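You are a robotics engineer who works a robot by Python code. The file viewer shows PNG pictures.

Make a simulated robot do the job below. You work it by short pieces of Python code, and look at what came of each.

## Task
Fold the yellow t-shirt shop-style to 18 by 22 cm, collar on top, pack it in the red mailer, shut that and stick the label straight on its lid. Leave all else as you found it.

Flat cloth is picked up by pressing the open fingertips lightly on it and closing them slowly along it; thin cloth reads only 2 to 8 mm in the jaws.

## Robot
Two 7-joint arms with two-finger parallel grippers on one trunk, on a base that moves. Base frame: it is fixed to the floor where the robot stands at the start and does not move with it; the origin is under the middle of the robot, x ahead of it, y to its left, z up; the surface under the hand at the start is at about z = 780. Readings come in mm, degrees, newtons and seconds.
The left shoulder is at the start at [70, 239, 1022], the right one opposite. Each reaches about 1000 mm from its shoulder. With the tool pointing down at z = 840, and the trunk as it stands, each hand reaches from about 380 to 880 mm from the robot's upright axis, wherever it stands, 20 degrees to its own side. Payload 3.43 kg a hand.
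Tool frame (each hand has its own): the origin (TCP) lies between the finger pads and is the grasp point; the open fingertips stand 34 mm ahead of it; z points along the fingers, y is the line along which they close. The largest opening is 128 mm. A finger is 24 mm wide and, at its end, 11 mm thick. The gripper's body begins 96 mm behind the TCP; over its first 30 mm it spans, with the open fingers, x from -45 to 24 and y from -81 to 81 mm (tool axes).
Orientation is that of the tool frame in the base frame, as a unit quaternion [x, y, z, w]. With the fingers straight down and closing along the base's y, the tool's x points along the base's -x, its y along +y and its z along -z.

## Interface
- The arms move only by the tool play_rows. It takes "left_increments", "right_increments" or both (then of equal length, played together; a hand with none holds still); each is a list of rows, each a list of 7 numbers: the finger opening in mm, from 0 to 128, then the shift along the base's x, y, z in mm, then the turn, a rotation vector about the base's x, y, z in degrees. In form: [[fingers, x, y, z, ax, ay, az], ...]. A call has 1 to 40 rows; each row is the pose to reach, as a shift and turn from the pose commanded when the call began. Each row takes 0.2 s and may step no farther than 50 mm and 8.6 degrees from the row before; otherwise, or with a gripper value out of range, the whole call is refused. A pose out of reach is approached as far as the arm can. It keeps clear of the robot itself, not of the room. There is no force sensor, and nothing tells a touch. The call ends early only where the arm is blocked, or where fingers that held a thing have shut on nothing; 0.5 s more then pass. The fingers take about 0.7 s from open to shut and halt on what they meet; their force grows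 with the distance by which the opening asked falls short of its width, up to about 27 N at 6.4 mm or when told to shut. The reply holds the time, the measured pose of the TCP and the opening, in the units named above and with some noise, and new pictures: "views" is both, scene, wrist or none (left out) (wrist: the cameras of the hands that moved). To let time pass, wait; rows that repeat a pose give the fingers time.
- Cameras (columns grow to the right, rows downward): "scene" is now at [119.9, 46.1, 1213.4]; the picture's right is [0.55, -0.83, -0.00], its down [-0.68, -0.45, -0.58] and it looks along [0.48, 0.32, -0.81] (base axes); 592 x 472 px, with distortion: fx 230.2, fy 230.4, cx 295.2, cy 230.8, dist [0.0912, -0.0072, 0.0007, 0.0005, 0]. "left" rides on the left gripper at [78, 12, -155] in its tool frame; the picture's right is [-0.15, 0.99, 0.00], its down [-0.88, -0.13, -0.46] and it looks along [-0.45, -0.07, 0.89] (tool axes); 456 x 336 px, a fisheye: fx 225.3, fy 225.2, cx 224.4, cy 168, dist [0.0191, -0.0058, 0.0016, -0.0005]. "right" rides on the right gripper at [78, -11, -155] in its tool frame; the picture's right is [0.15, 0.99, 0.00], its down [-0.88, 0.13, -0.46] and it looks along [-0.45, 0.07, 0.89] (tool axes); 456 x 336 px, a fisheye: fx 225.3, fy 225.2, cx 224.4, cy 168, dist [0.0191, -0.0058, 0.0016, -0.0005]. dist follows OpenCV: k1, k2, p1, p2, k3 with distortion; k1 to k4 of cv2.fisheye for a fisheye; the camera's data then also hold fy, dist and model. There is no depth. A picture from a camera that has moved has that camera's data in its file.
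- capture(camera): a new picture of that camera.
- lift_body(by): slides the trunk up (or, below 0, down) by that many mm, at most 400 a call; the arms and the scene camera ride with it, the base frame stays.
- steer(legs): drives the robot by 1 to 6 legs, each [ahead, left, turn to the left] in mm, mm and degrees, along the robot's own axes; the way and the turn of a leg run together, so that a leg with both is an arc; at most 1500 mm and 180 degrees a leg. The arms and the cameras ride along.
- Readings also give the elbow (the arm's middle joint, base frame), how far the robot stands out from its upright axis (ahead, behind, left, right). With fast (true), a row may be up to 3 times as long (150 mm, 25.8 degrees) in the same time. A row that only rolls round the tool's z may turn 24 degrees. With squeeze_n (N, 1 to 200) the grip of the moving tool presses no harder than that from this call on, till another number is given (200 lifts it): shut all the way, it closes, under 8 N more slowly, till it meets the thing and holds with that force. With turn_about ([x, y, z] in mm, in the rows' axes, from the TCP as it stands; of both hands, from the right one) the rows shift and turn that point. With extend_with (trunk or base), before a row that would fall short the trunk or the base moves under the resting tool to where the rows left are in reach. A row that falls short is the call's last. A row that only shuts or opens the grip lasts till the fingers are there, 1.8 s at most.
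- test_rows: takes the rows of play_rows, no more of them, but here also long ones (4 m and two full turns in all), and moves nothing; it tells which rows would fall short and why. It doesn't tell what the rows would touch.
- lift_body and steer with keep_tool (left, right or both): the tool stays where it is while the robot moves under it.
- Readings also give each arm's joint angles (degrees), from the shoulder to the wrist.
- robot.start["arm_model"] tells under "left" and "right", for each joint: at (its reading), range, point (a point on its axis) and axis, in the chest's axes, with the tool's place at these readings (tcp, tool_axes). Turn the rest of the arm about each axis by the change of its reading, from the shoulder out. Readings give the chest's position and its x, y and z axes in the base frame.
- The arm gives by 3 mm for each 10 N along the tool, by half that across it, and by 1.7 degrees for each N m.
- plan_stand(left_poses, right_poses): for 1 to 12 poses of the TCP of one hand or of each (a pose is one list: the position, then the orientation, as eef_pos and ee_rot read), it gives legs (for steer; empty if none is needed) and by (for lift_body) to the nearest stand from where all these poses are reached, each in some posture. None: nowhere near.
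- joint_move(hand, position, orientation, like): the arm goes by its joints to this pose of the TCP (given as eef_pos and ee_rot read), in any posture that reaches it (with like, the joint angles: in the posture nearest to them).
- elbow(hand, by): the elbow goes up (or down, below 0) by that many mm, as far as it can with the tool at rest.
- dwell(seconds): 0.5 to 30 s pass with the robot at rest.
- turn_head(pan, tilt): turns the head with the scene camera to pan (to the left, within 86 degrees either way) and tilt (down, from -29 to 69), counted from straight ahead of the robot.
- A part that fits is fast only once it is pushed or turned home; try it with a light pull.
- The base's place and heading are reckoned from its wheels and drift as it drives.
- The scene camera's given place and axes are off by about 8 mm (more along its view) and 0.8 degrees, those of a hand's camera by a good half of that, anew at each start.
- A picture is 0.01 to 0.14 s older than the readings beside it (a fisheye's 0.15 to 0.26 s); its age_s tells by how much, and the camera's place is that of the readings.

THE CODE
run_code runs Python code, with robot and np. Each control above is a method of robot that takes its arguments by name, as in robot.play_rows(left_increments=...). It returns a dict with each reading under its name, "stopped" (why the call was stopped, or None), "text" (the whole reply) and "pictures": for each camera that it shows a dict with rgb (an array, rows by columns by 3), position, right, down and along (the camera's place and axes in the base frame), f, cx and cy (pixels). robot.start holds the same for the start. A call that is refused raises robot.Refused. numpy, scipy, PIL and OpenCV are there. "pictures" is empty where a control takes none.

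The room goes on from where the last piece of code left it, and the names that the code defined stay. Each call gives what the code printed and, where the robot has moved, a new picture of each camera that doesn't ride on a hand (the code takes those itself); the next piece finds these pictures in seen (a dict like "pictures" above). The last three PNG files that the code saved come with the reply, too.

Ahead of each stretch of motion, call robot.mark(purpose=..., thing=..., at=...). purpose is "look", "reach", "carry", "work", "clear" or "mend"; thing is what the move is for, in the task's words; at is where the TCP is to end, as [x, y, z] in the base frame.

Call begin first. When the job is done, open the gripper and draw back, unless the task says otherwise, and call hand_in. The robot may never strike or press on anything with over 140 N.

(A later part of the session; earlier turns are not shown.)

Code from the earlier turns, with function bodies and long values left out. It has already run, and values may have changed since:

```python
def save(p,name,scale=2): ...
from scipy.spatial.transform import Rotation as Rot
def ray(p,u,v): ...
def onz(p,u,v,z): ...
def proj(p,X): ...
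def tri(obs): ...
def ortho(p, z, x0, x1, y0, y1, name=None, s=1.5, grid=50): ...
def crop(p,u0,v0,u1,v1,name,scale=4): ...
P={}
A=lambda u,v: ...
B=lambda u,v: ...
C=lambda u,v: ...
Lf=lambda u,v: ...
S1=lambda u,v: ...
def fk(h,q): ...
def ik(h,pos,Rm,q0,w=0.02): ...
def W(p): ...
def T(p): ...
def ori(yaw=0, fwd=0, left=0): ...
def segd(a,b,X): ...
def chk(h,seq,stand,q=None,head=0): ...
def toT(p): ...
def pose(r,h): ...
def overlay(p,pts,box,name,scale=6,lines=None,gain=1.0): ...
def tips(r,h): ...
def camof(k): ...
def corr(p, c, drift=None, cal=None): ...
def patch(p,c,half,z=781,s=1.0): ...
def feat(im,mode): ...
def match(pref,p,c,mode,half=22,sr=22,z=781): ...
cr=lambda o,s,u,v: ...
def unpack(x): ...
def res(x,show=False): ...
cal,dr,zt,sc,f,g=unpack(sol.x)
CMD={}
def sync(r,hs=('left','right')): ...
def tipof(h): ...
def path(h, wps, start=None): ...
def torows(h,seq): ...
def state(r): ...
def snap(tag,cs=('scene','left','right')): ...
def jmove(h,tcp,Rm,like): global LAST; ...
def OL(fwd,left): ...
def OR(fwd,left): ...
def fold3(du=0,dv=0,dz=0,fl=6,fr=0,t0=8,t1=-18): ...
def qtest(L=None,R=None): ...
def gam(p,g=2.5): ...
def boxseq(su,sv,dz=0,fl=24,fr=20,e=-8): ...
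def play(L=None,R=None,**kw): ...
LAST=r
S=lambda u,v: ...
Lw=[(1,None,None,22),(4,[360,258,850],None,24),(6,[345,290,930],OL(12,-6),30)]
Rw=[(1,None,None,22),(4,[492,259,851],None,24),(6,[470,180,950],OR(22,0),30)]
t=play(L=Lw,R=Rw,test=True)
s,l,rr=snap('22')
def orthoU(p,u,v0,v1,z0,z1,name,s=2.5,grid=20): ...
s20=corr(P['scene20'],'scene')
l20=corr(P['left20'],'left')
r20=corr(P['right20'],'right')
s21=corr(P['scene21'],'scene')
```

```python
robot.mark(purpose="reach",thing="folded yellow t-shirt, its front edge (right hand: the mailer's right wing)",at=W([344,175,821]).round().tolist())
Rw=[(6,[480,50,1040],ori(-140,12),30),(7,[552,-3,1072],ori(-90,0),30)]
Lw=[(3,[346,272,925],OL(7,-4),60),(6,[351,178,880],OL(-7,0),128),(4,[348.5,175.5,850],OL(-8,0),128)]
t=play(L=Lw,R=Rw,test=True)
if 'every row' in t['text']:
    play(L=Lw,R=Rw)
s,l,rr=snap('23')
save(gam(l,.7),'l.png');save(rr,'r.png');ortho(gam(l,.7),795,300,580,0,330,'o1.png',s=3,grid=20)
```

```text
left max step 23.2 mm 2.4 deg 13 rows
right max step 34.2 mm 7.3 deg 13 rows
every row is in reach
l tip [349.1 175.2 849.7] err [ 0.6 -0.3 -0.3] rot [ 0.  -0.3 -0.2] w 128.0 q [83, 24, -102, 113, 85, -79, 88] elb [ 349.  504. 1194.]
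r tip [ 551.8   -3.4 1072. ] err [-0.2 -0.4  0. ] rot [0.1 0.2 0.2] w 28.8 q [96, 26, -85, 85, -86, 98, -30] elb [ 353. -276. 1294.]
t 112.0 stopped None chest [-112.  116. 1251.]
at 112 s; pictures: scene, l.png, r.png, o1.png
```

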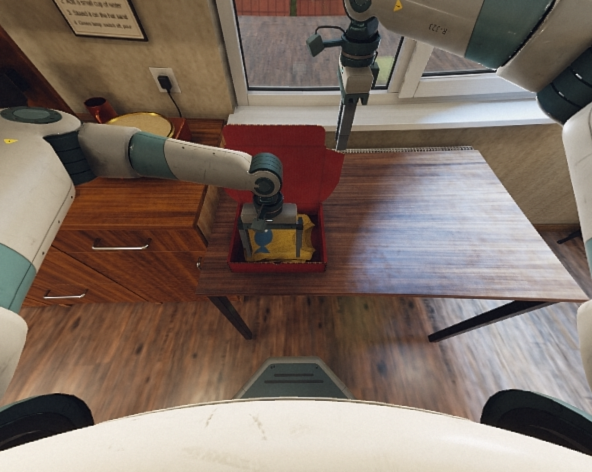

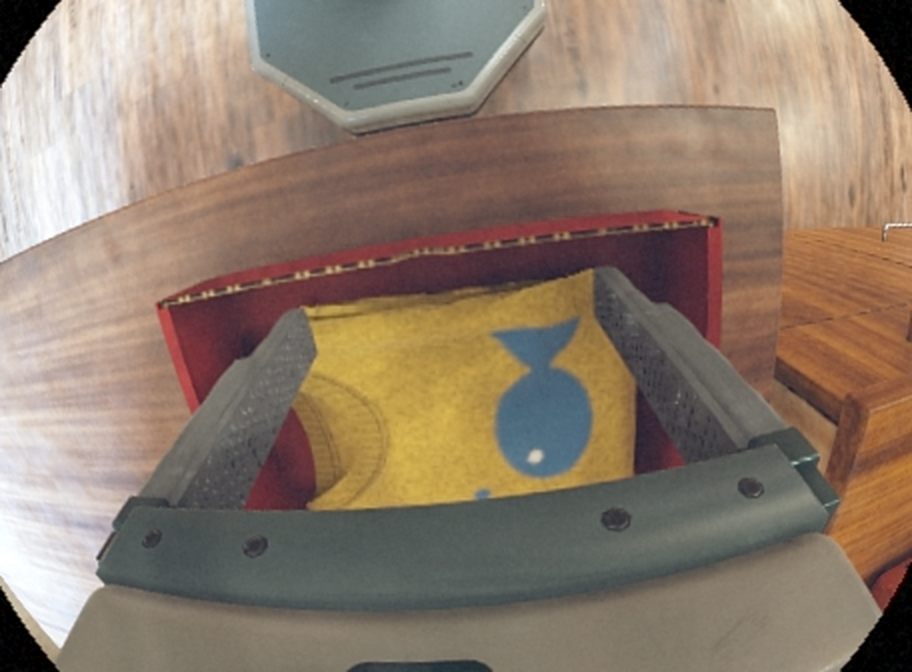

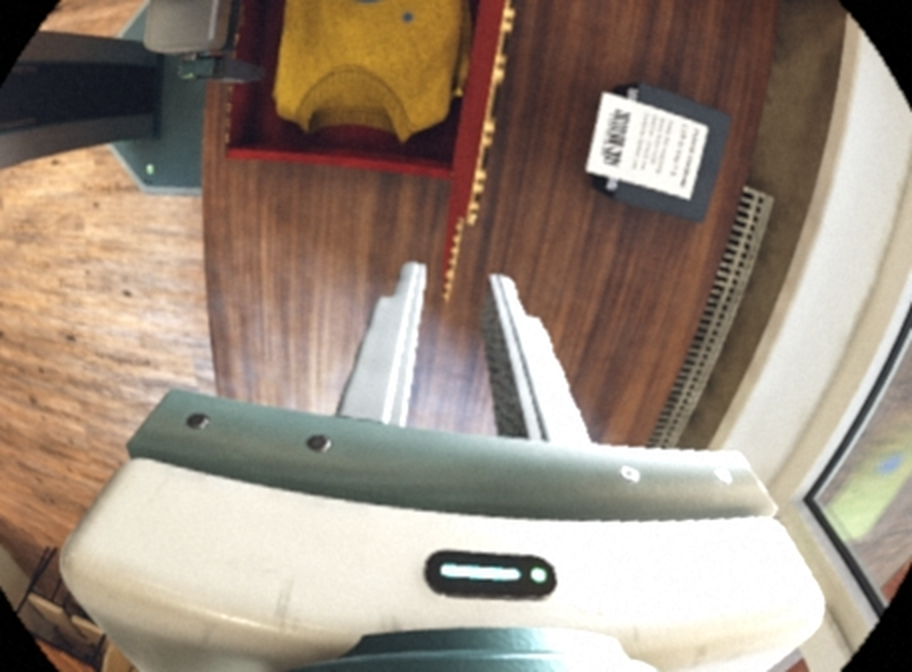

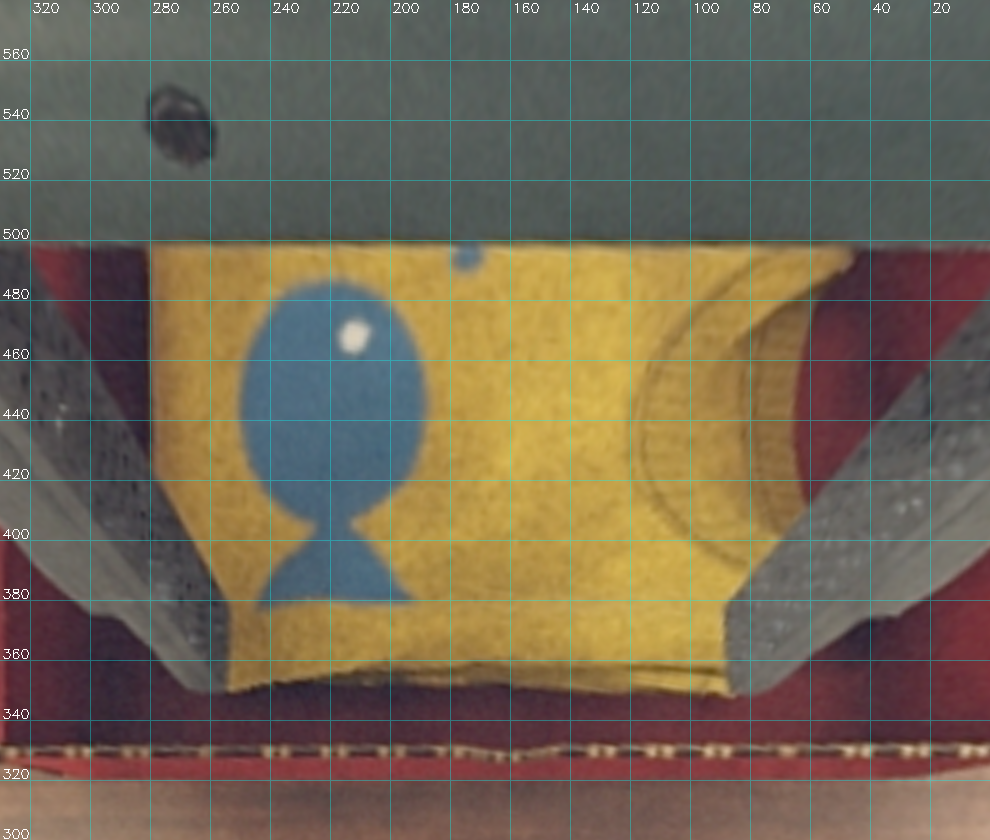

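```python
robot.mark(purpose="work",thing="folded yellow t-shirt, square it against the back wall",at=W([358,175,821]).round().tolist())
play(L=[(3,[341,175.5,808],None,128),(2,[339.5,175.5,787.5],None,128),(4,[353.5,175.5,787.5],OL(-6,0),128)])
s,l,rr=snap('24')
ortho(gam(l,.7),795,300,580,0,330,'o1.png',s=3,grid=20);ortho(gam(rr,.7),795,300,580,0,330,'o2.png',s=3,grid=20)
```

```text
l tip [354.4 175.5 787.2] err [ 0.9  0.  -0.3] rot [ 0.1 -0.2 -0.1] w 128.0 q [78, 23, -106, 109, 78, -75, 88] elb [ 345.  497. 1157.]
r tip [ 552.1   -3.1 1072. ] err [ 0.1 -0.1  0. ] rot [0.1 0.2 0.1] w 28.8 q [96, 26, -85, 85, -86, 98, -30] elb [ 354. -276. 1294.]
t 114.5 stopped None chest [-112.  116. 1251.]
at 114 s; pictures: scene, o1.png, o2.png
```

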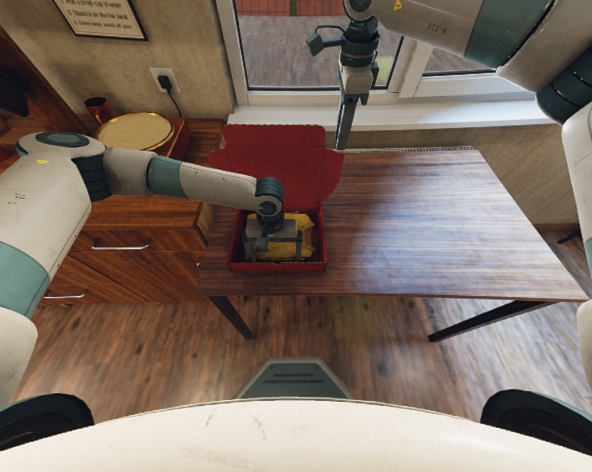

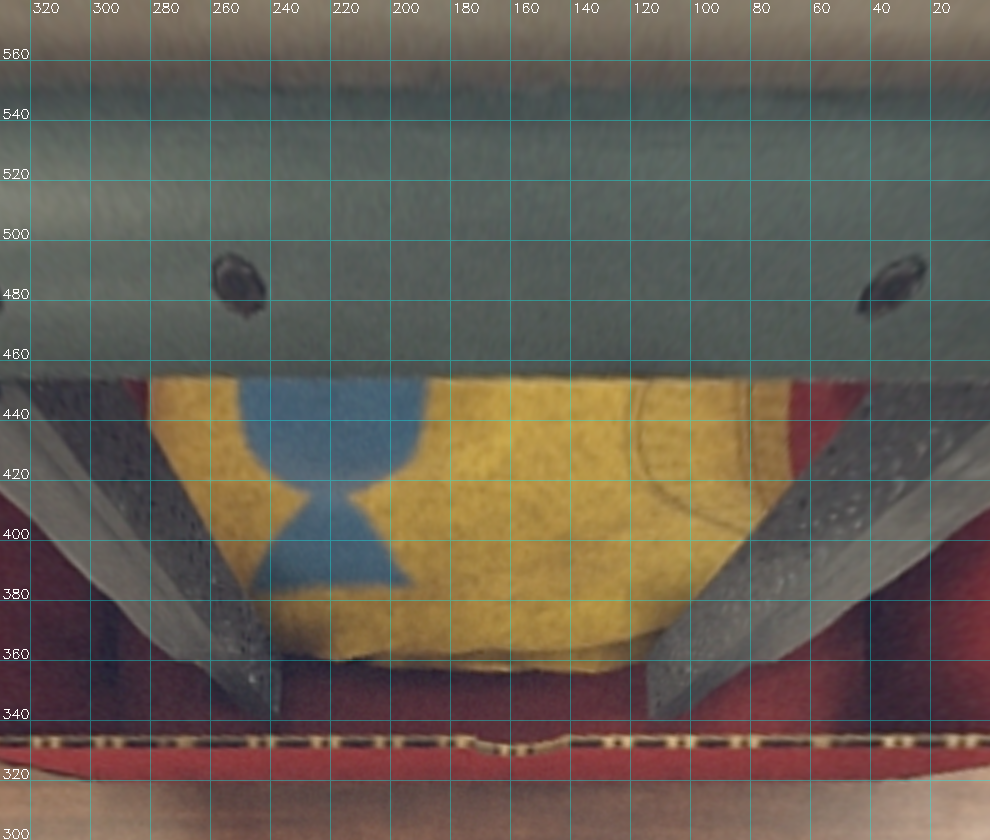

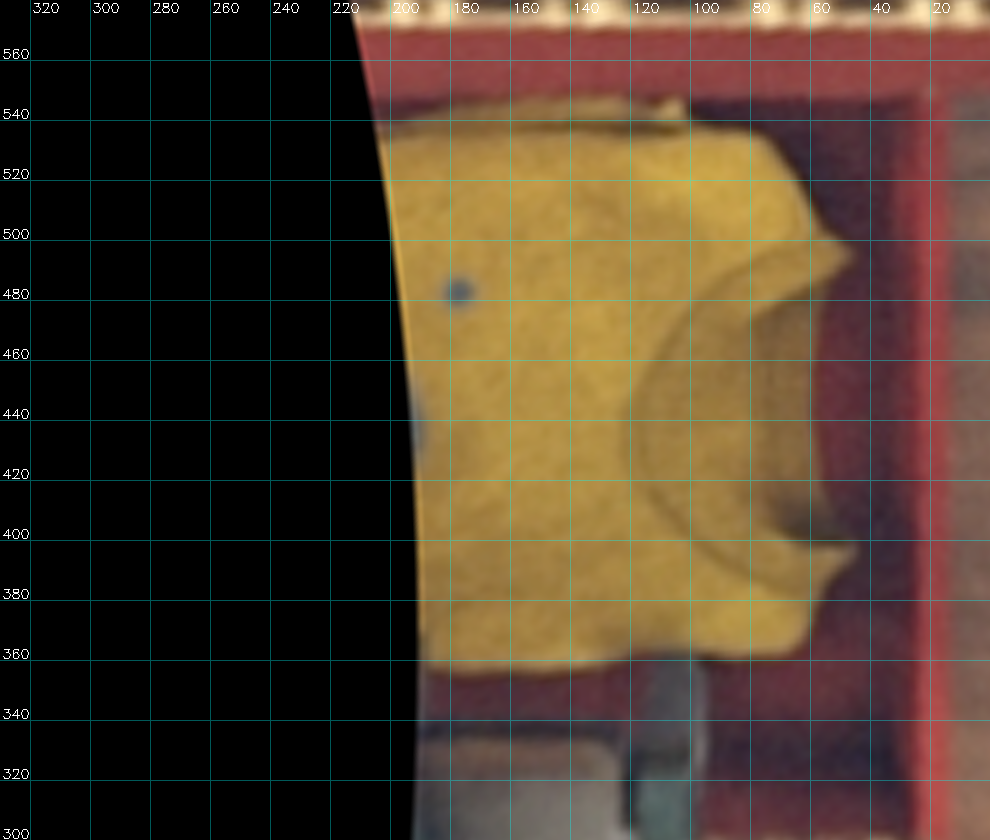

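```python
play(L=[(3,[360,175.5,787.5],OL(-5,0),128)])
robot.mark(purpose="clear",thing="folded yellow t-shirt",at=W([375,190,960]).round().tolist())
play(L=[(2,[351,175.5,793],None,128),(4,[356,177,862],OL(-3,0),120),(4,[390,200,960],ori(-14,0),90)])
s,l,rr=snap('25')
save(gam(l,.7),'l.png');ortho(gam(l,.7),795,300,580,0,330,'o1.png',s=3,grid=20);ortho(gam(rr,.7),795,300,580,0,330,'o2.png',s=3,grid=20)
```

```text
l tip [361.  175.1 787.8] err [ 1.  -0.4  0.3] rot [ 0.2 -0.1 -0.1] w 128.0 q [78, 23, -106, 109, 77, -75, 88] elb [ 346.  496. 1159.]
r tip [ 552.2   -3.2 1071.9] err [ 0.2 -0.2 -0.1] rot [0.1 0.2 0.1] w 28.8 q [96, 26, -85, 85, -86, 98, -30] elb [ 354. -276. 1294.]
t 115.5 stopped None chest [-112.  116. 1251.]
l tip [390.6 199.8 959.6] err [ 0.6 -0.2 -0.4] rot [-0.1  0.2  0.2] w 89.9 q [94, 28, -98, 117, 90, -83, 74] elb [ 340.  533. 1275.]
r tip [ 552.1   -2.9 1072. ] err [0.1 0.1 0. ] rot [0.1 0.2 0.1] w 28.8 q [96, 26, -85, 85, -85, 98, -30] elb [ 353. -276. 1296.]
t 118.0 stopped None chest [-112.  116. 1250.]
at 118 s; pictures: scene, l.png, o1.png, o2.png
```

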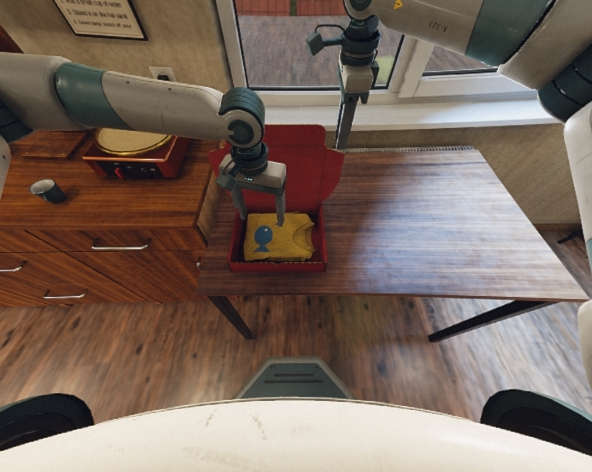

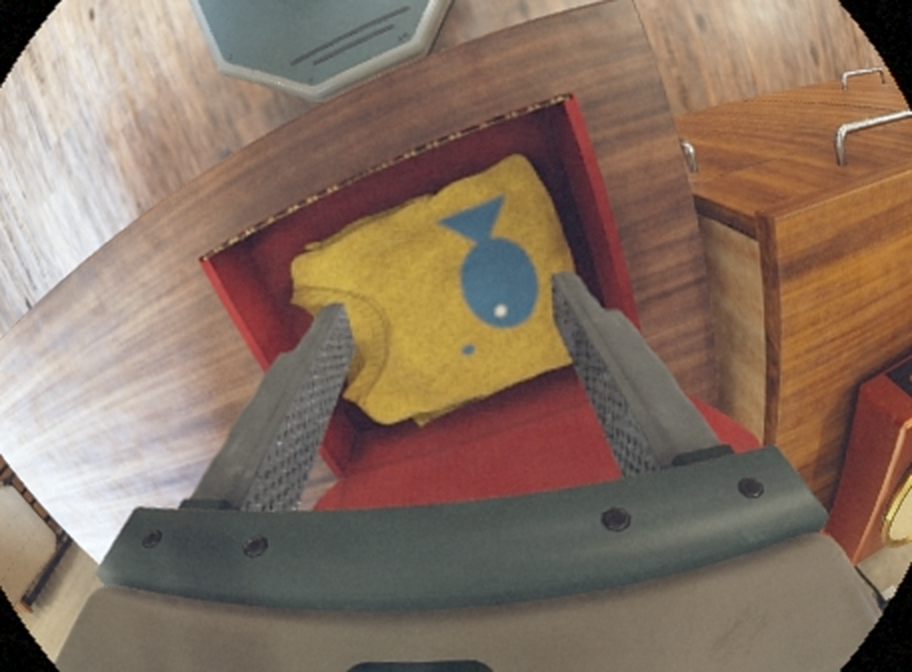

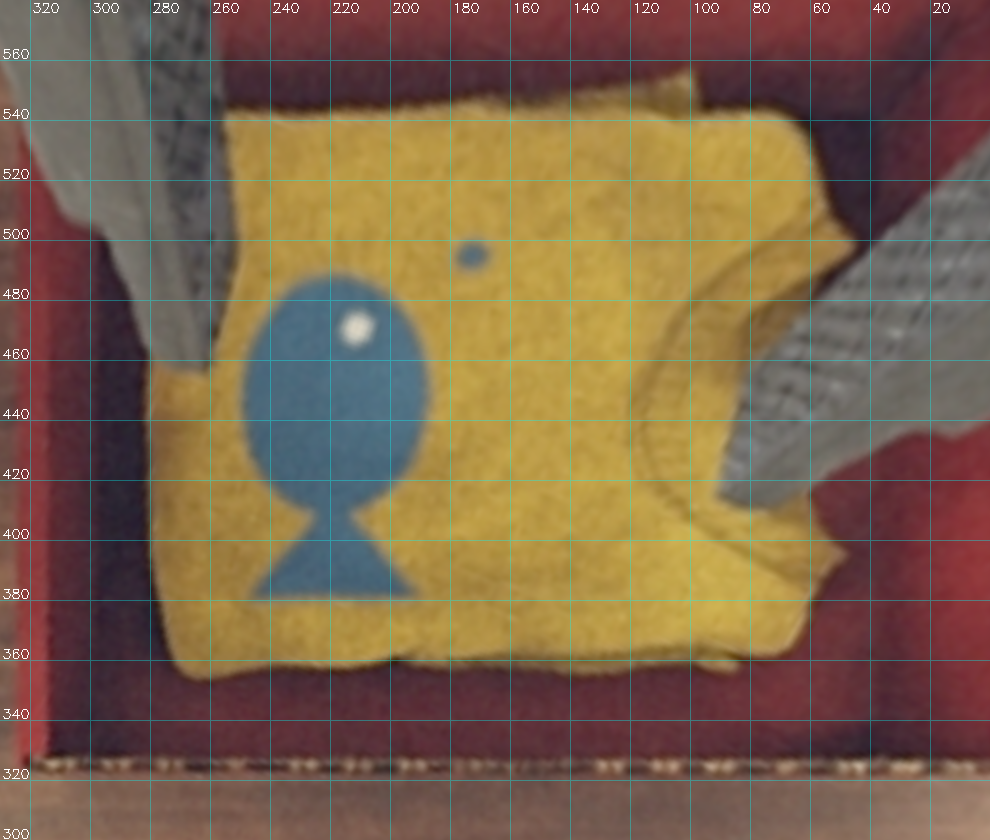

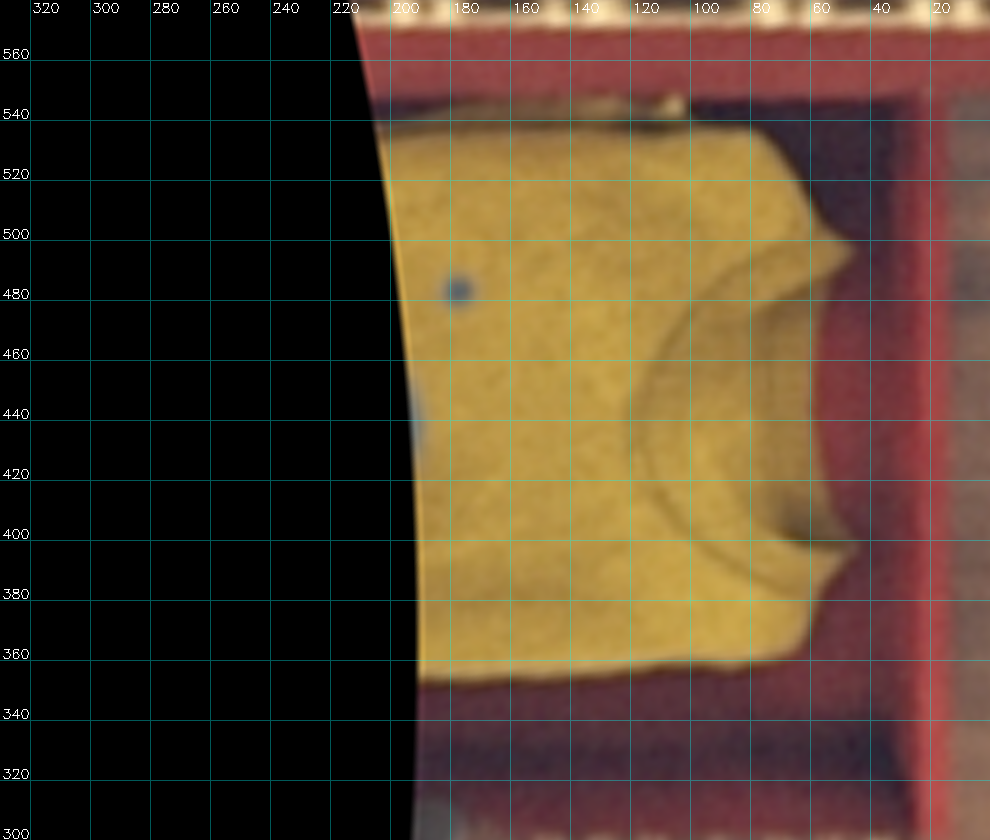

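```python
robot.mark(purpose="reach",thing="red mailer, the lid's two side wings",at=W([552,333,1052]).round().tolist())
Lw=[(6,[475,305,1050],ori(-58,0),45),(5,[552,333,1072],ori(-90,0),30)]
t=play(L=Lw,test=True)
if 'every row' in t['text']:
    play(L=Lw)
s,l,rr=snap('26')
ortho(l,1050,500,600,250,390,'o1.png',s=6,grid=10);ortho(rr,1050,500,600,-60,80,'o2.png',s=6,grid=10);save(l,'l.png')
print(l['position'],rr['position'])
```

```text
left max step 33.7 mm 7.3 deg 11 rows
every row is in reach
l tip [ 552.7  333.3 1071.6] err [ 0.7  0.3 -0.4] rot [-0.3  0.3  0.2] w 29.8 q [99, 35, -90, 86, 98, -95, -38] elb [ 314.  577. 1311.]
r tip [ 552.4   -2.7 1072. ] err [0.4 0.3 0. ] rot [0.1 0.2 0.1] w 28.8 q [96, 26, -85, 85, -85, 98, -30] elb [ 353. -276. 1297.]
t 121.2 stopped None chest [-112.  116. 1251.]
[ 565.11638371  412.75277014 1250.89704123] [ 538.05087483   75.12342633 1268.52541275]
at 121 s; pictures: scene, o1.png, o2.png, l.png
```

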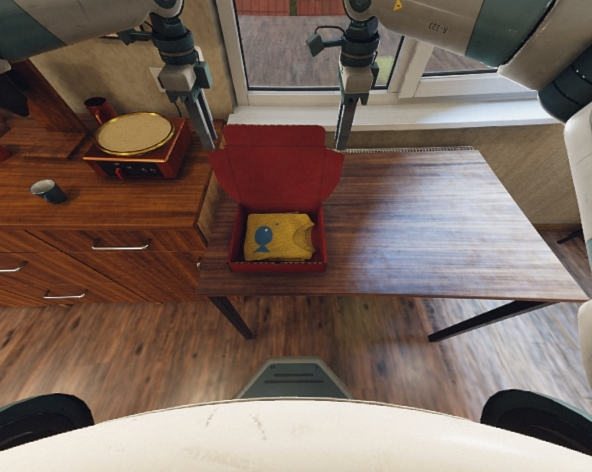

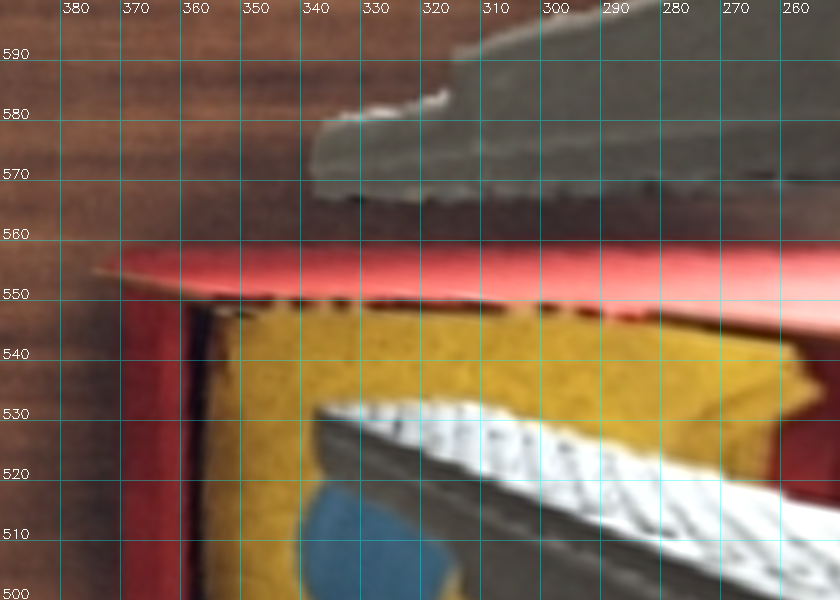

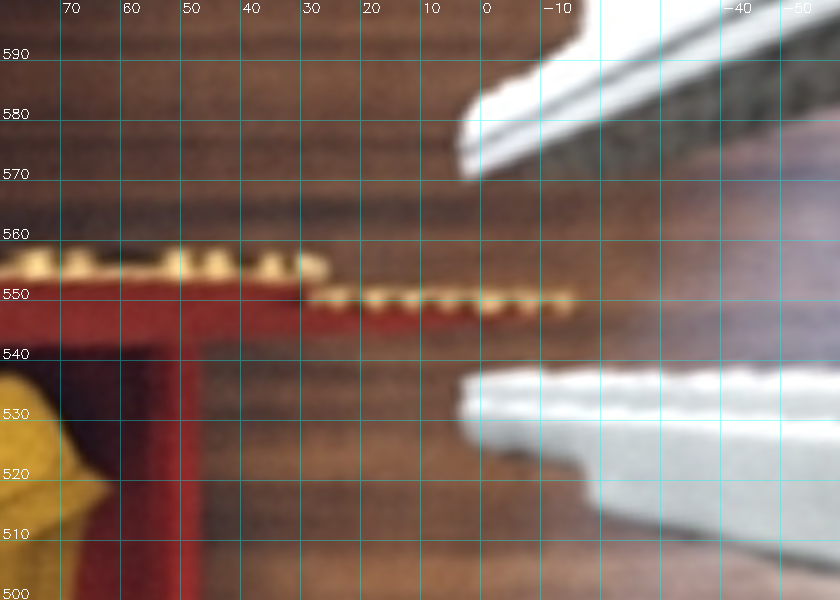

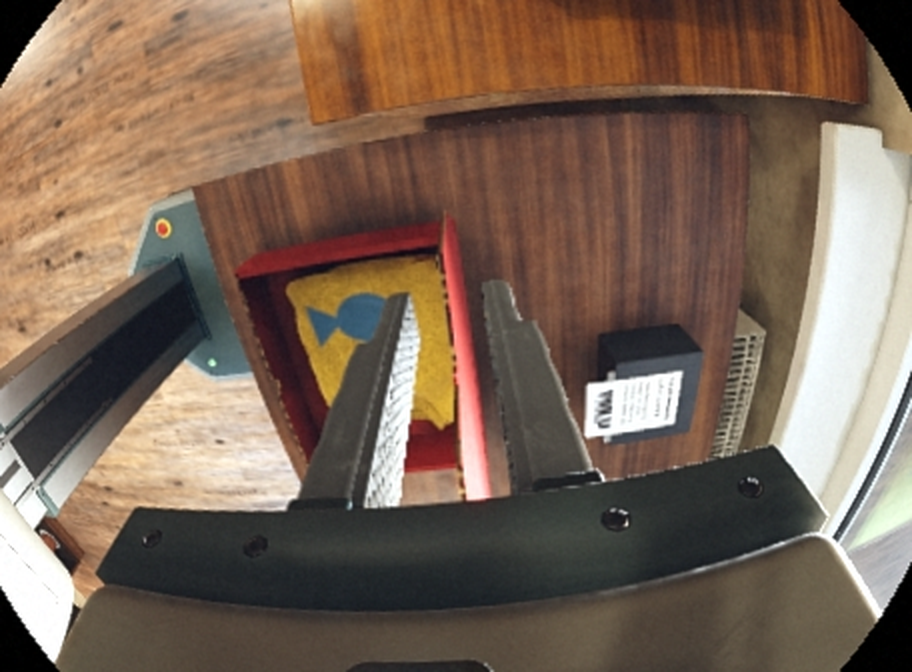

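```python
UC=550.3;VR=32.;VL=298.;DW=35.;ZW=1018.
def wing(h,th,dz=0):
    t=np.radians(th)
    if h=='right': return np.array([UC-DW*np.sin(t),VR-DW*np.cos(t),ZW+dz]),ori(-90-th)
    return np.array([UC-DW*np.sin(t),VL+DW*np.cos(t),ZW+dz]),ori(-90+th)
def wseq(h,ths,gs): 
    return [(wing(h,a)[0]-34*wing(h,a)[1][:,2],wing(h,a)[1],g) for a,g in zip(ths,gs)]
play(L=[(4,*wing('left',0),22),(1,None,None,5)],R=[(4,*wing('right',0),22),(1,None,None,5)])
robot.mark(purpose="work",thing="red mailer, fold the lid's side wings in",at=W([519,283,1052]).round().tolist())
ths=[3,8,15,22.5,30,37.5,45,52.5,60,67.5,75,82.5,90,97,103,108,112,115]
t=play(L=wseq('left',ths,[5]*18),R=wseq('right',ths,[5]*18),raw=True,test=True)
if 'every row' in t['text']:
    play(L=wseq('left',ths[:8],[5]*8),R=wseq('right',ths[:8],[5]*8),raw=True)
s,l,rr=snap('27')
save(l,'l.png');save(rr,'r.png');crop(s,180,100,380,300,'s.png',5)
```

```text
l tip [ 550.9  332.4 1017.9] err [ 0.6 -0.6 -0.1] rot [-0.3  0.2 -0.2] w 5.9 q [96, 35, -93, 88, 95, -90, -38] elb [ 314.  581. 1285.]
r tip [ 550.5   -3.1 1018.1] err [ 0.2 -0.1  0.1] rot [-0.1 -0.1  0.2] w 5.3 q [92, 26, -87, 87, -89, 94, -29] elb [ 353. -281. 1267.]
t 123.1 stopped None chest [-112.  116. 1250.]
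left max step 4.6 mm 7.5 deg 18 rows
right max step 4.6 mm 7.5 deg 18 rows
every row is in reach
l tip [ 522.7  316.  1017.8] err [ 0.2 -3.3 -0.2] rot [-0.1 -0.1 -0.4] w 3.1 q [97, 36, -94, 95, 95, -89, 20] elb [ 311.  585. 1291.]
r tip [ 522.2   13.6 1018.3] err [-0.3  2.9  0.3] rot [0.2 0.2 0.4] w 2.8 q [92, 27, -87, 92, -88, 94, 29] elb [ 353. -282. 1267.]
t 126.2 stopped None chest [-112.  116. 1251.]
at 127 s; pictures: scene, l.png, r.png, s.png
```

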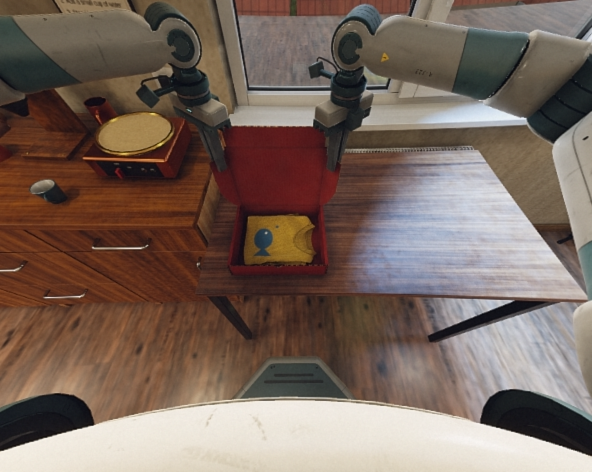

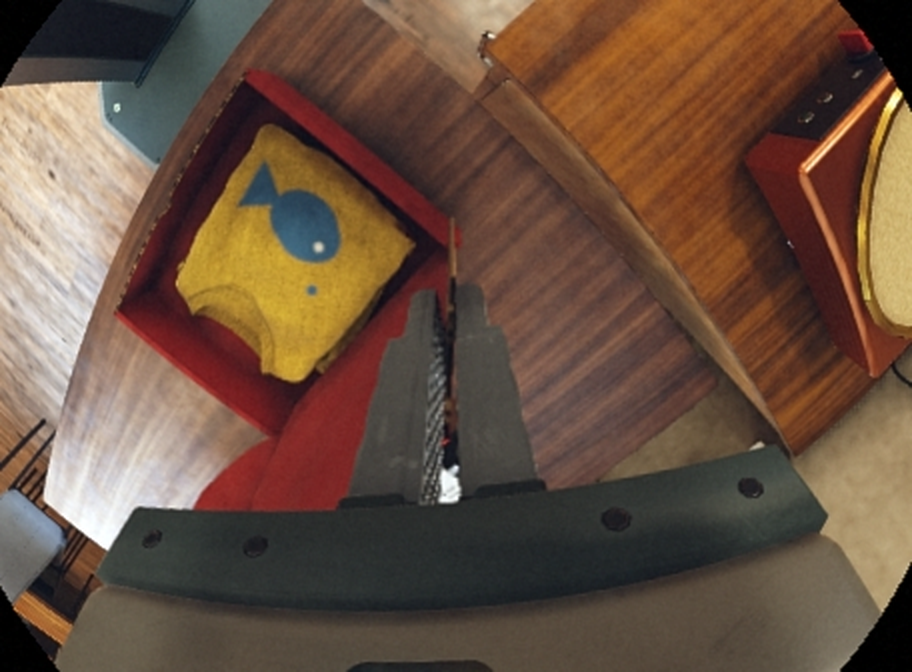

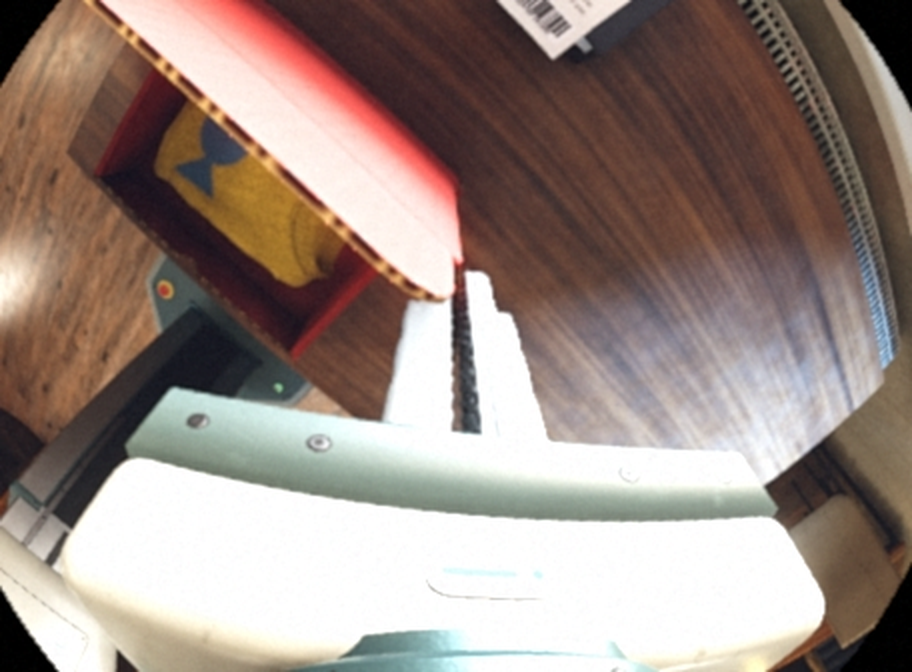

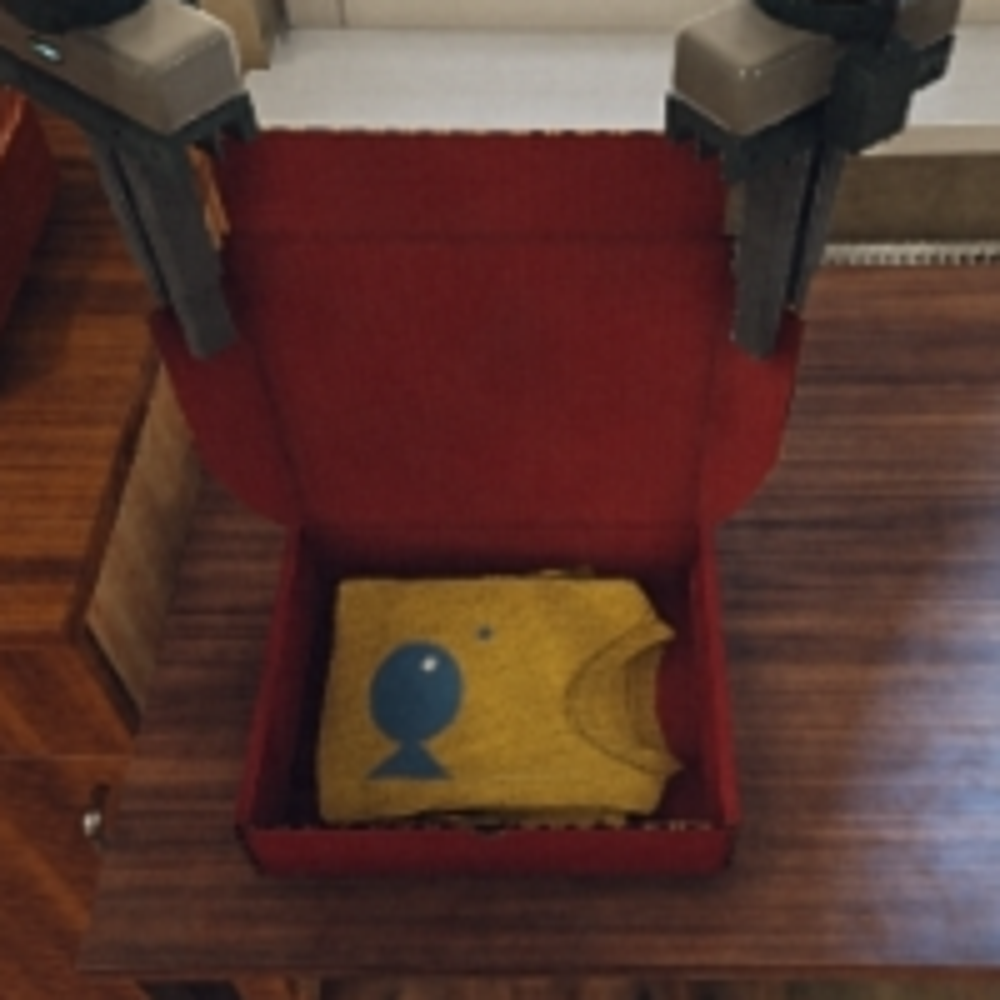

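```python
ortho(gam(l,.7),841,290,600,-70,350,'o1.png',s=2.6,grid=20)
ortho(gam(s,.7),841,290,600,-70,350,'o2.png',s=2.6,grid=20)
orthoU(gam(s,.7),549,-50,380,800,1150,'o3.png')
print(tri([(l,245/2,72/2),(s,180+236/5,100+825/5)]),tri([(l,114/2,313/2),(s,180+738/5,100+825/5)]))
for z in (1123,): print(onz(rr,120/2,28/2,z),onz(rr,380/2,268/2,z))
print(robot.dwell.__doc__)
```

```text
(array([312.9, 303.2, 846.2]), [2.0, 2.0]) (array([317. ,  17.7, 840.2]), [2.1, 2.1])
[ 543.22054907  143.03310275 1123.        ] [ 543.44500171   57.35147963 1123.        ]
None
at 127 s; pictures: o1.png, o2.png, o3.png
```

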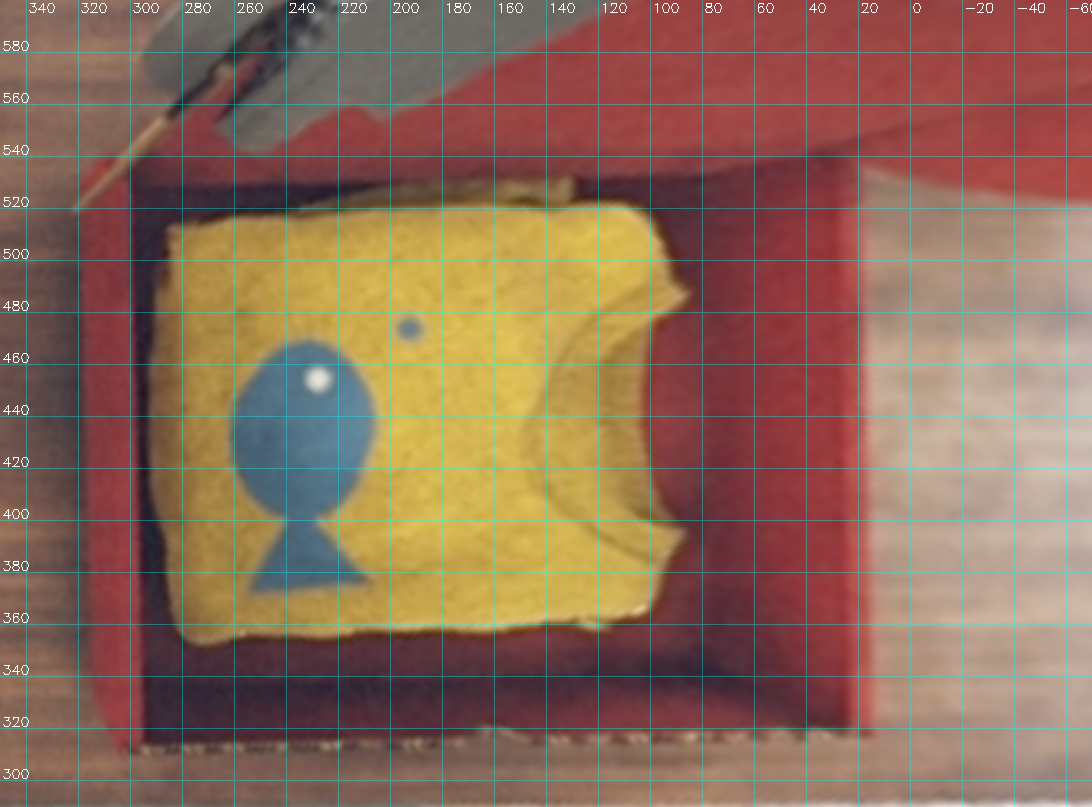

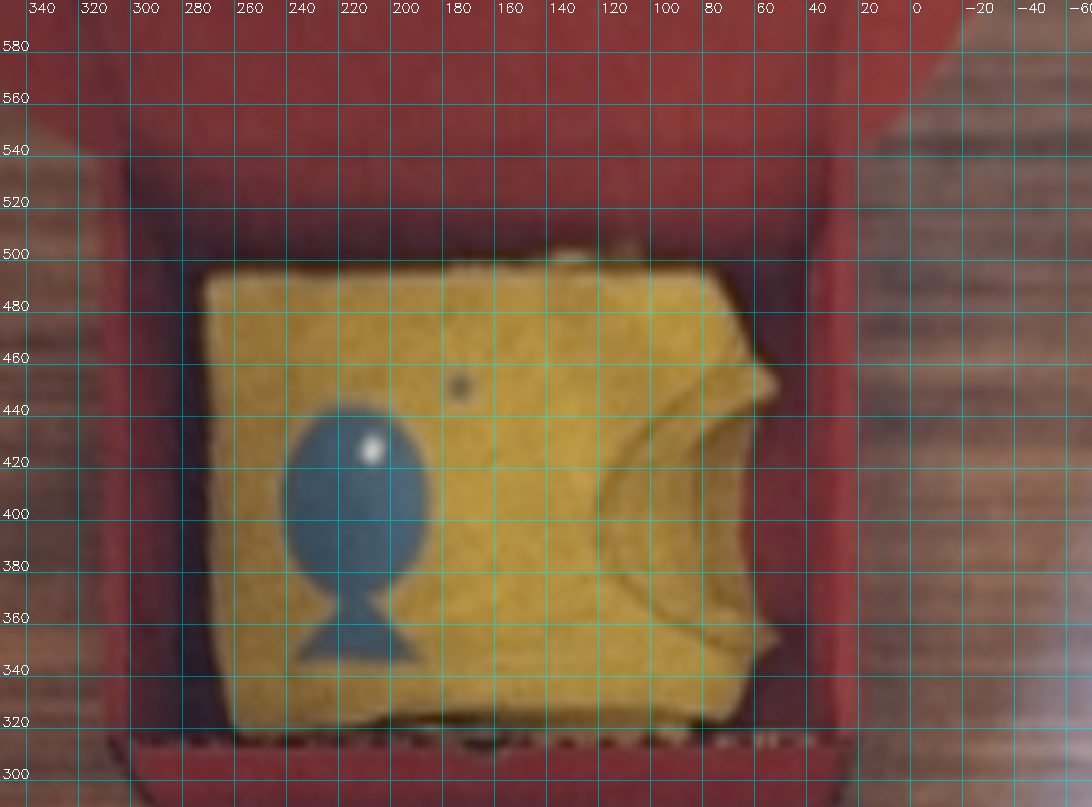

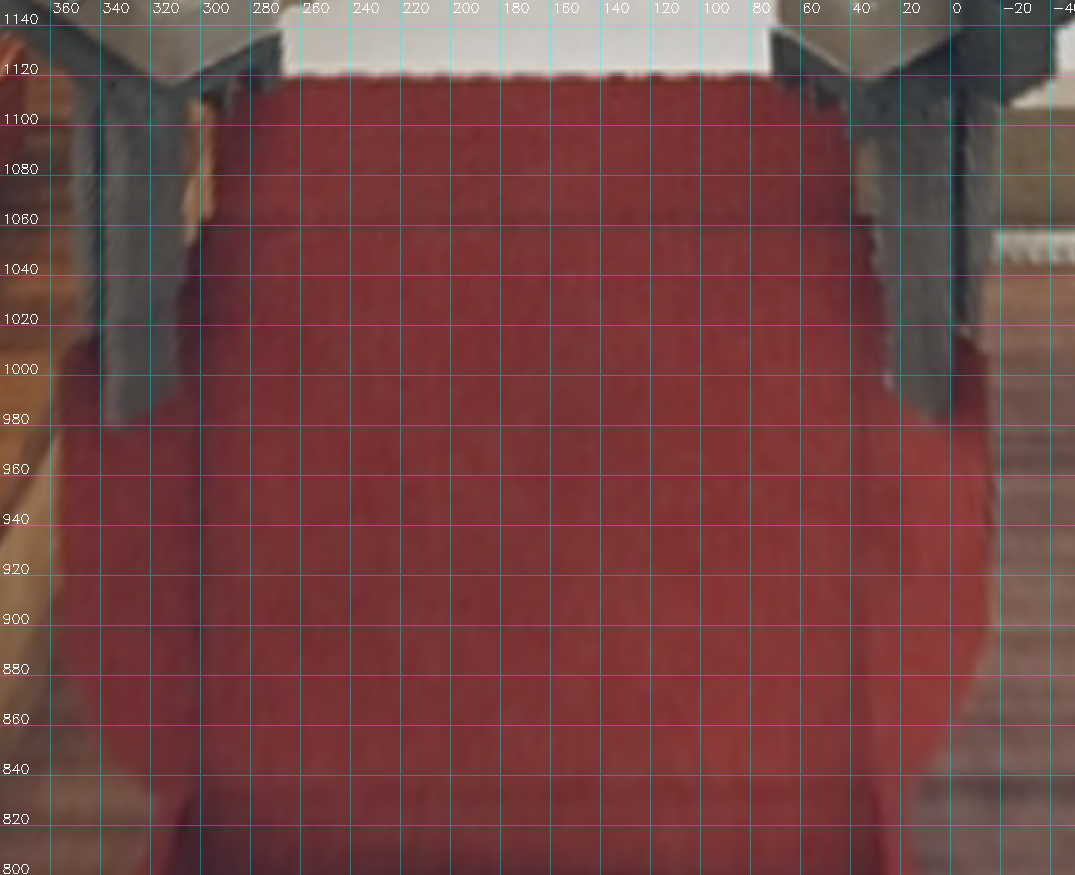

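```python
S=lambda u,v:(s,180+u/5-.4,100+v/5-.4)
print('wing tips',onz(*S(150,312),1041.5),onz(*S(803,318),1041.5))
print('wing mid',onz(*S(205,465),940),onz(*S(780,465),940))
print('crease top',onz(*S(222,240),1064),onz(*S(733,240),1064))
print('flap top',onz(*S(480,131),1123))
crop(gam(l,.7),190,90,270,260,'l.png',7);crop(gam(rr,1),190,70,270,230,'r.png',7)
ortho(l,1045,490,590,260,360,'o1.png',s=8,grid=10)
print(LAST['text'])
```

```text
wing tips [ 512.11882615  335.94905294 1041.5       ] [ 510.75570526   -4.57620863 1041.5       ]
wing mid [501.59968572 333.66602795 940.        ] [503.75834682  -7.09851607 940.        ]
crease top [ 541.35840478  297.97396939 1064.        ] [ 544.38210126   32.27261248 1064.        ]
flap top [ 544.59503157  160.25347872 1123.        ]
t: 126.2
left_eef_pos: [478.3, 379.9, 1051.8]
left_ee_rot: [0.264, 0.965, -0.001, 0.001]
left_grip_width: 3.1
left_joint angles: [96.6, 36.1, -94.0, 94.9, 95.1, -89.2, 20.3]
left_elbow: [234.0, 620.0, 1291.0]
right_eef_pos: [516.4, 79.7, 1052.3]
right_ee_rot: [0.923, 0.384, -0.001, -0.002]
right_grip_width: 2.8
right_joint angles: [92.1, 26.6, -86.9, 92.4, -88.1, 93.8, 28.6]
right_elbow: [386.0, -235.0, 1267.0]
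left joints allow a turn about the tool's z of: [190.0, -150.0]
right joints allow a turn about the tool's z of: [140.0, -200.0]
trunk travel left (down, up): [-731.0, 209.0]
robot x, y, heading: [-133.7, 100.6, 7.9]
stands out: [720.0, 300.0, 540.0, 470.0]
chest position: [-126.1, 101.1, 1250.7]
chest axes: [[0.9907, 0.1359, -0.0046], [-0.1359, 0.9907, -0.0003], [0.0045, 0.001, 1.0]]
head pan, tilt: [0.0, 54.9]
at 127 s; pictures: l.png, r.png, o1.png
```

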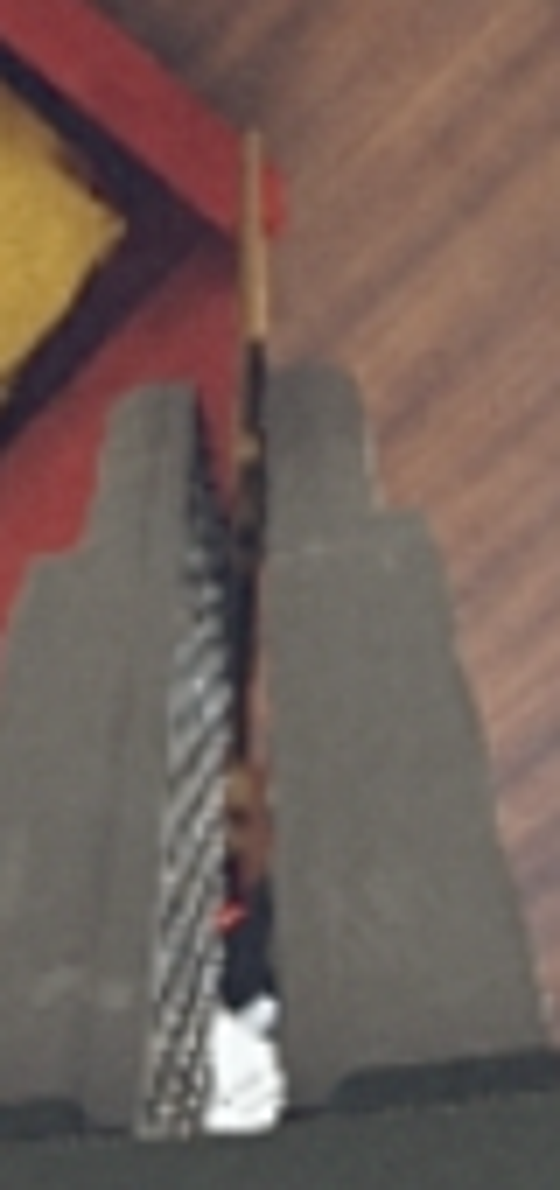

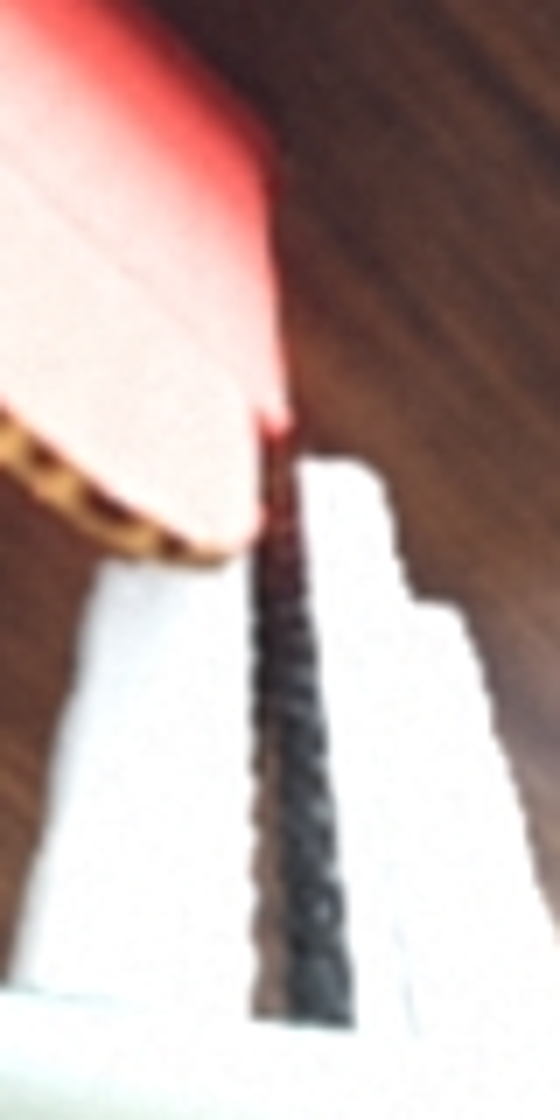

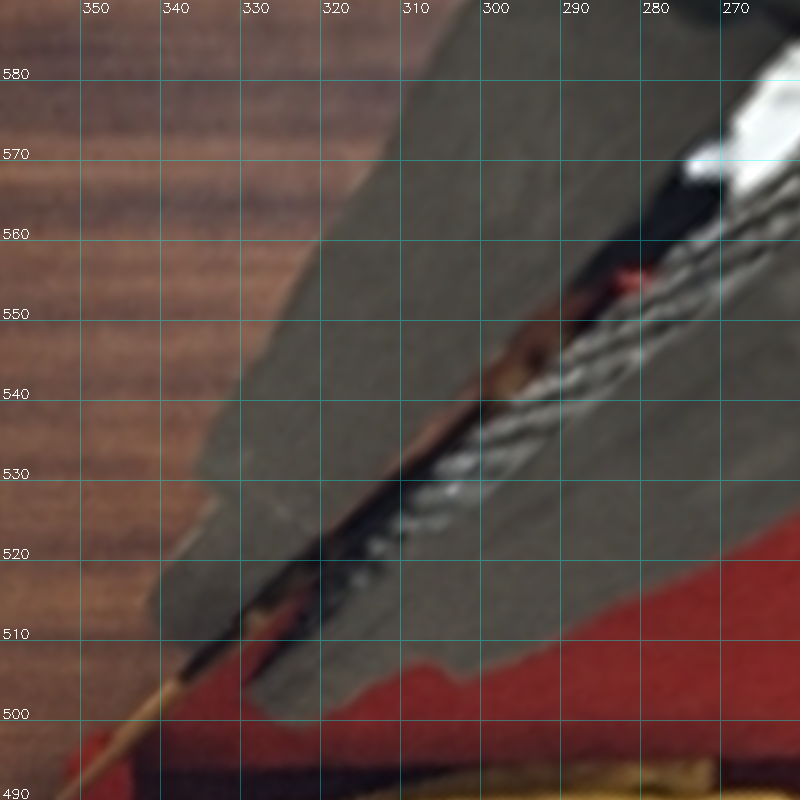

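```python
sync(LAST);CMD['left'][2]=CMD['right'][2]=5
def arc(h,piv,axis,angs,gs=None,shift=None):
    p0,R0_,g0=CMD[h];out=[]
    for i,a in enumerate(angs):
        Q=Rot.from_rotvec(np.array(axis,float)*np.radians(a)).as_matrix()
        out.append((np.array(piv)+Q@(p0-np.array(piv))+(0 if shift is None else np.array(shift)*(i+1)/len(angs)),Q@R0_,g0 if gs is None else gs[i]))
    return out
PL=[542.5,298,0];PR=[543.5,32,0]
an=[4,11,18,25,32,38]
play(L=arc('left',PL,[0,0,1],an),R=arc('right',PR,[0,0,-1],an),raw=True)
s,l,rr=snap('28')
save(l,'l.png');ortho(l,1045,470,570,240,340,'o1.png',s=8,grid=10);crop(s,180,100,380,300,'s.png',5)
```

```text
STOPPED t: 128.0
left_eef_pos: [477.4, 381.6, 1051.6]
left_ee_rot: [0.239, 0.971, -0.001, 0.001]
left_grip_width: 6.5
left_joint angles: [96.6, 36.4, -93.9, 95.2, 95.1, -89.2, 23.2]
left_elbow: [233.0, 622.0, 1291.0]
right_eef_pos: [516.4, 77.9, 1052.1]
right_ee_rot: [0.933, 0.359, 0.0, -0.002]
right_grip_width: 6.5
right_joint angles: [92.0, 26.9, -86.8, 92.8, -88.1, 93.7, 31.7]
right_elbow: [385.0, -237.0, 1267.0]
left joints allow a turn about the tool's z of: [190.0, -150.0]
right joints allow a turn about the tool's z of: [140.0, -200.0]
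trunk travel left (down, up): [-731.0, 209.0]
robot x, y, heading: [-133.7, 100.6, 7.9]
stands out: [720.0, 300.0, 540.0, 480.0]
chest position: [-125.8, 101.0, 1250.7]
chest axes: [[0.9907, 0.1359, -0.0048], [-0.1359, 0.9907, -0.0002], [0.0047, 0.0009, 1.0]]
head pan, tilt: [0.0, 54.9]
stopped in row 1 (right hand): the held thing left the tool; the commanded pose is now the measured one
l tip [ 522.1  317.8 1017.6] err [ 6.2 17.8 -0.2] rot [ -0.    0.  -35.1] w 6.5 q [97, 36, -94, 95, 95, -89, 23] elb [ 310.  587. 1291.]
r tip [ 522.1   11.8 1018.1] err [  6.7 -18.8  -0.2] rot [-0.  -0.1 34.9] w 6.5 q [92, 27, -87, 93, -88, 94, 32] elb [ 352. -284. 1267.]
t 128.0 stopped stopped in row 1 (right hand): the held thing left the tool; the commanded pose is now the measured one chest [-112.  116. 1251.]
at 128 s; pictures: scene, l.png, o1.png, s.png
```

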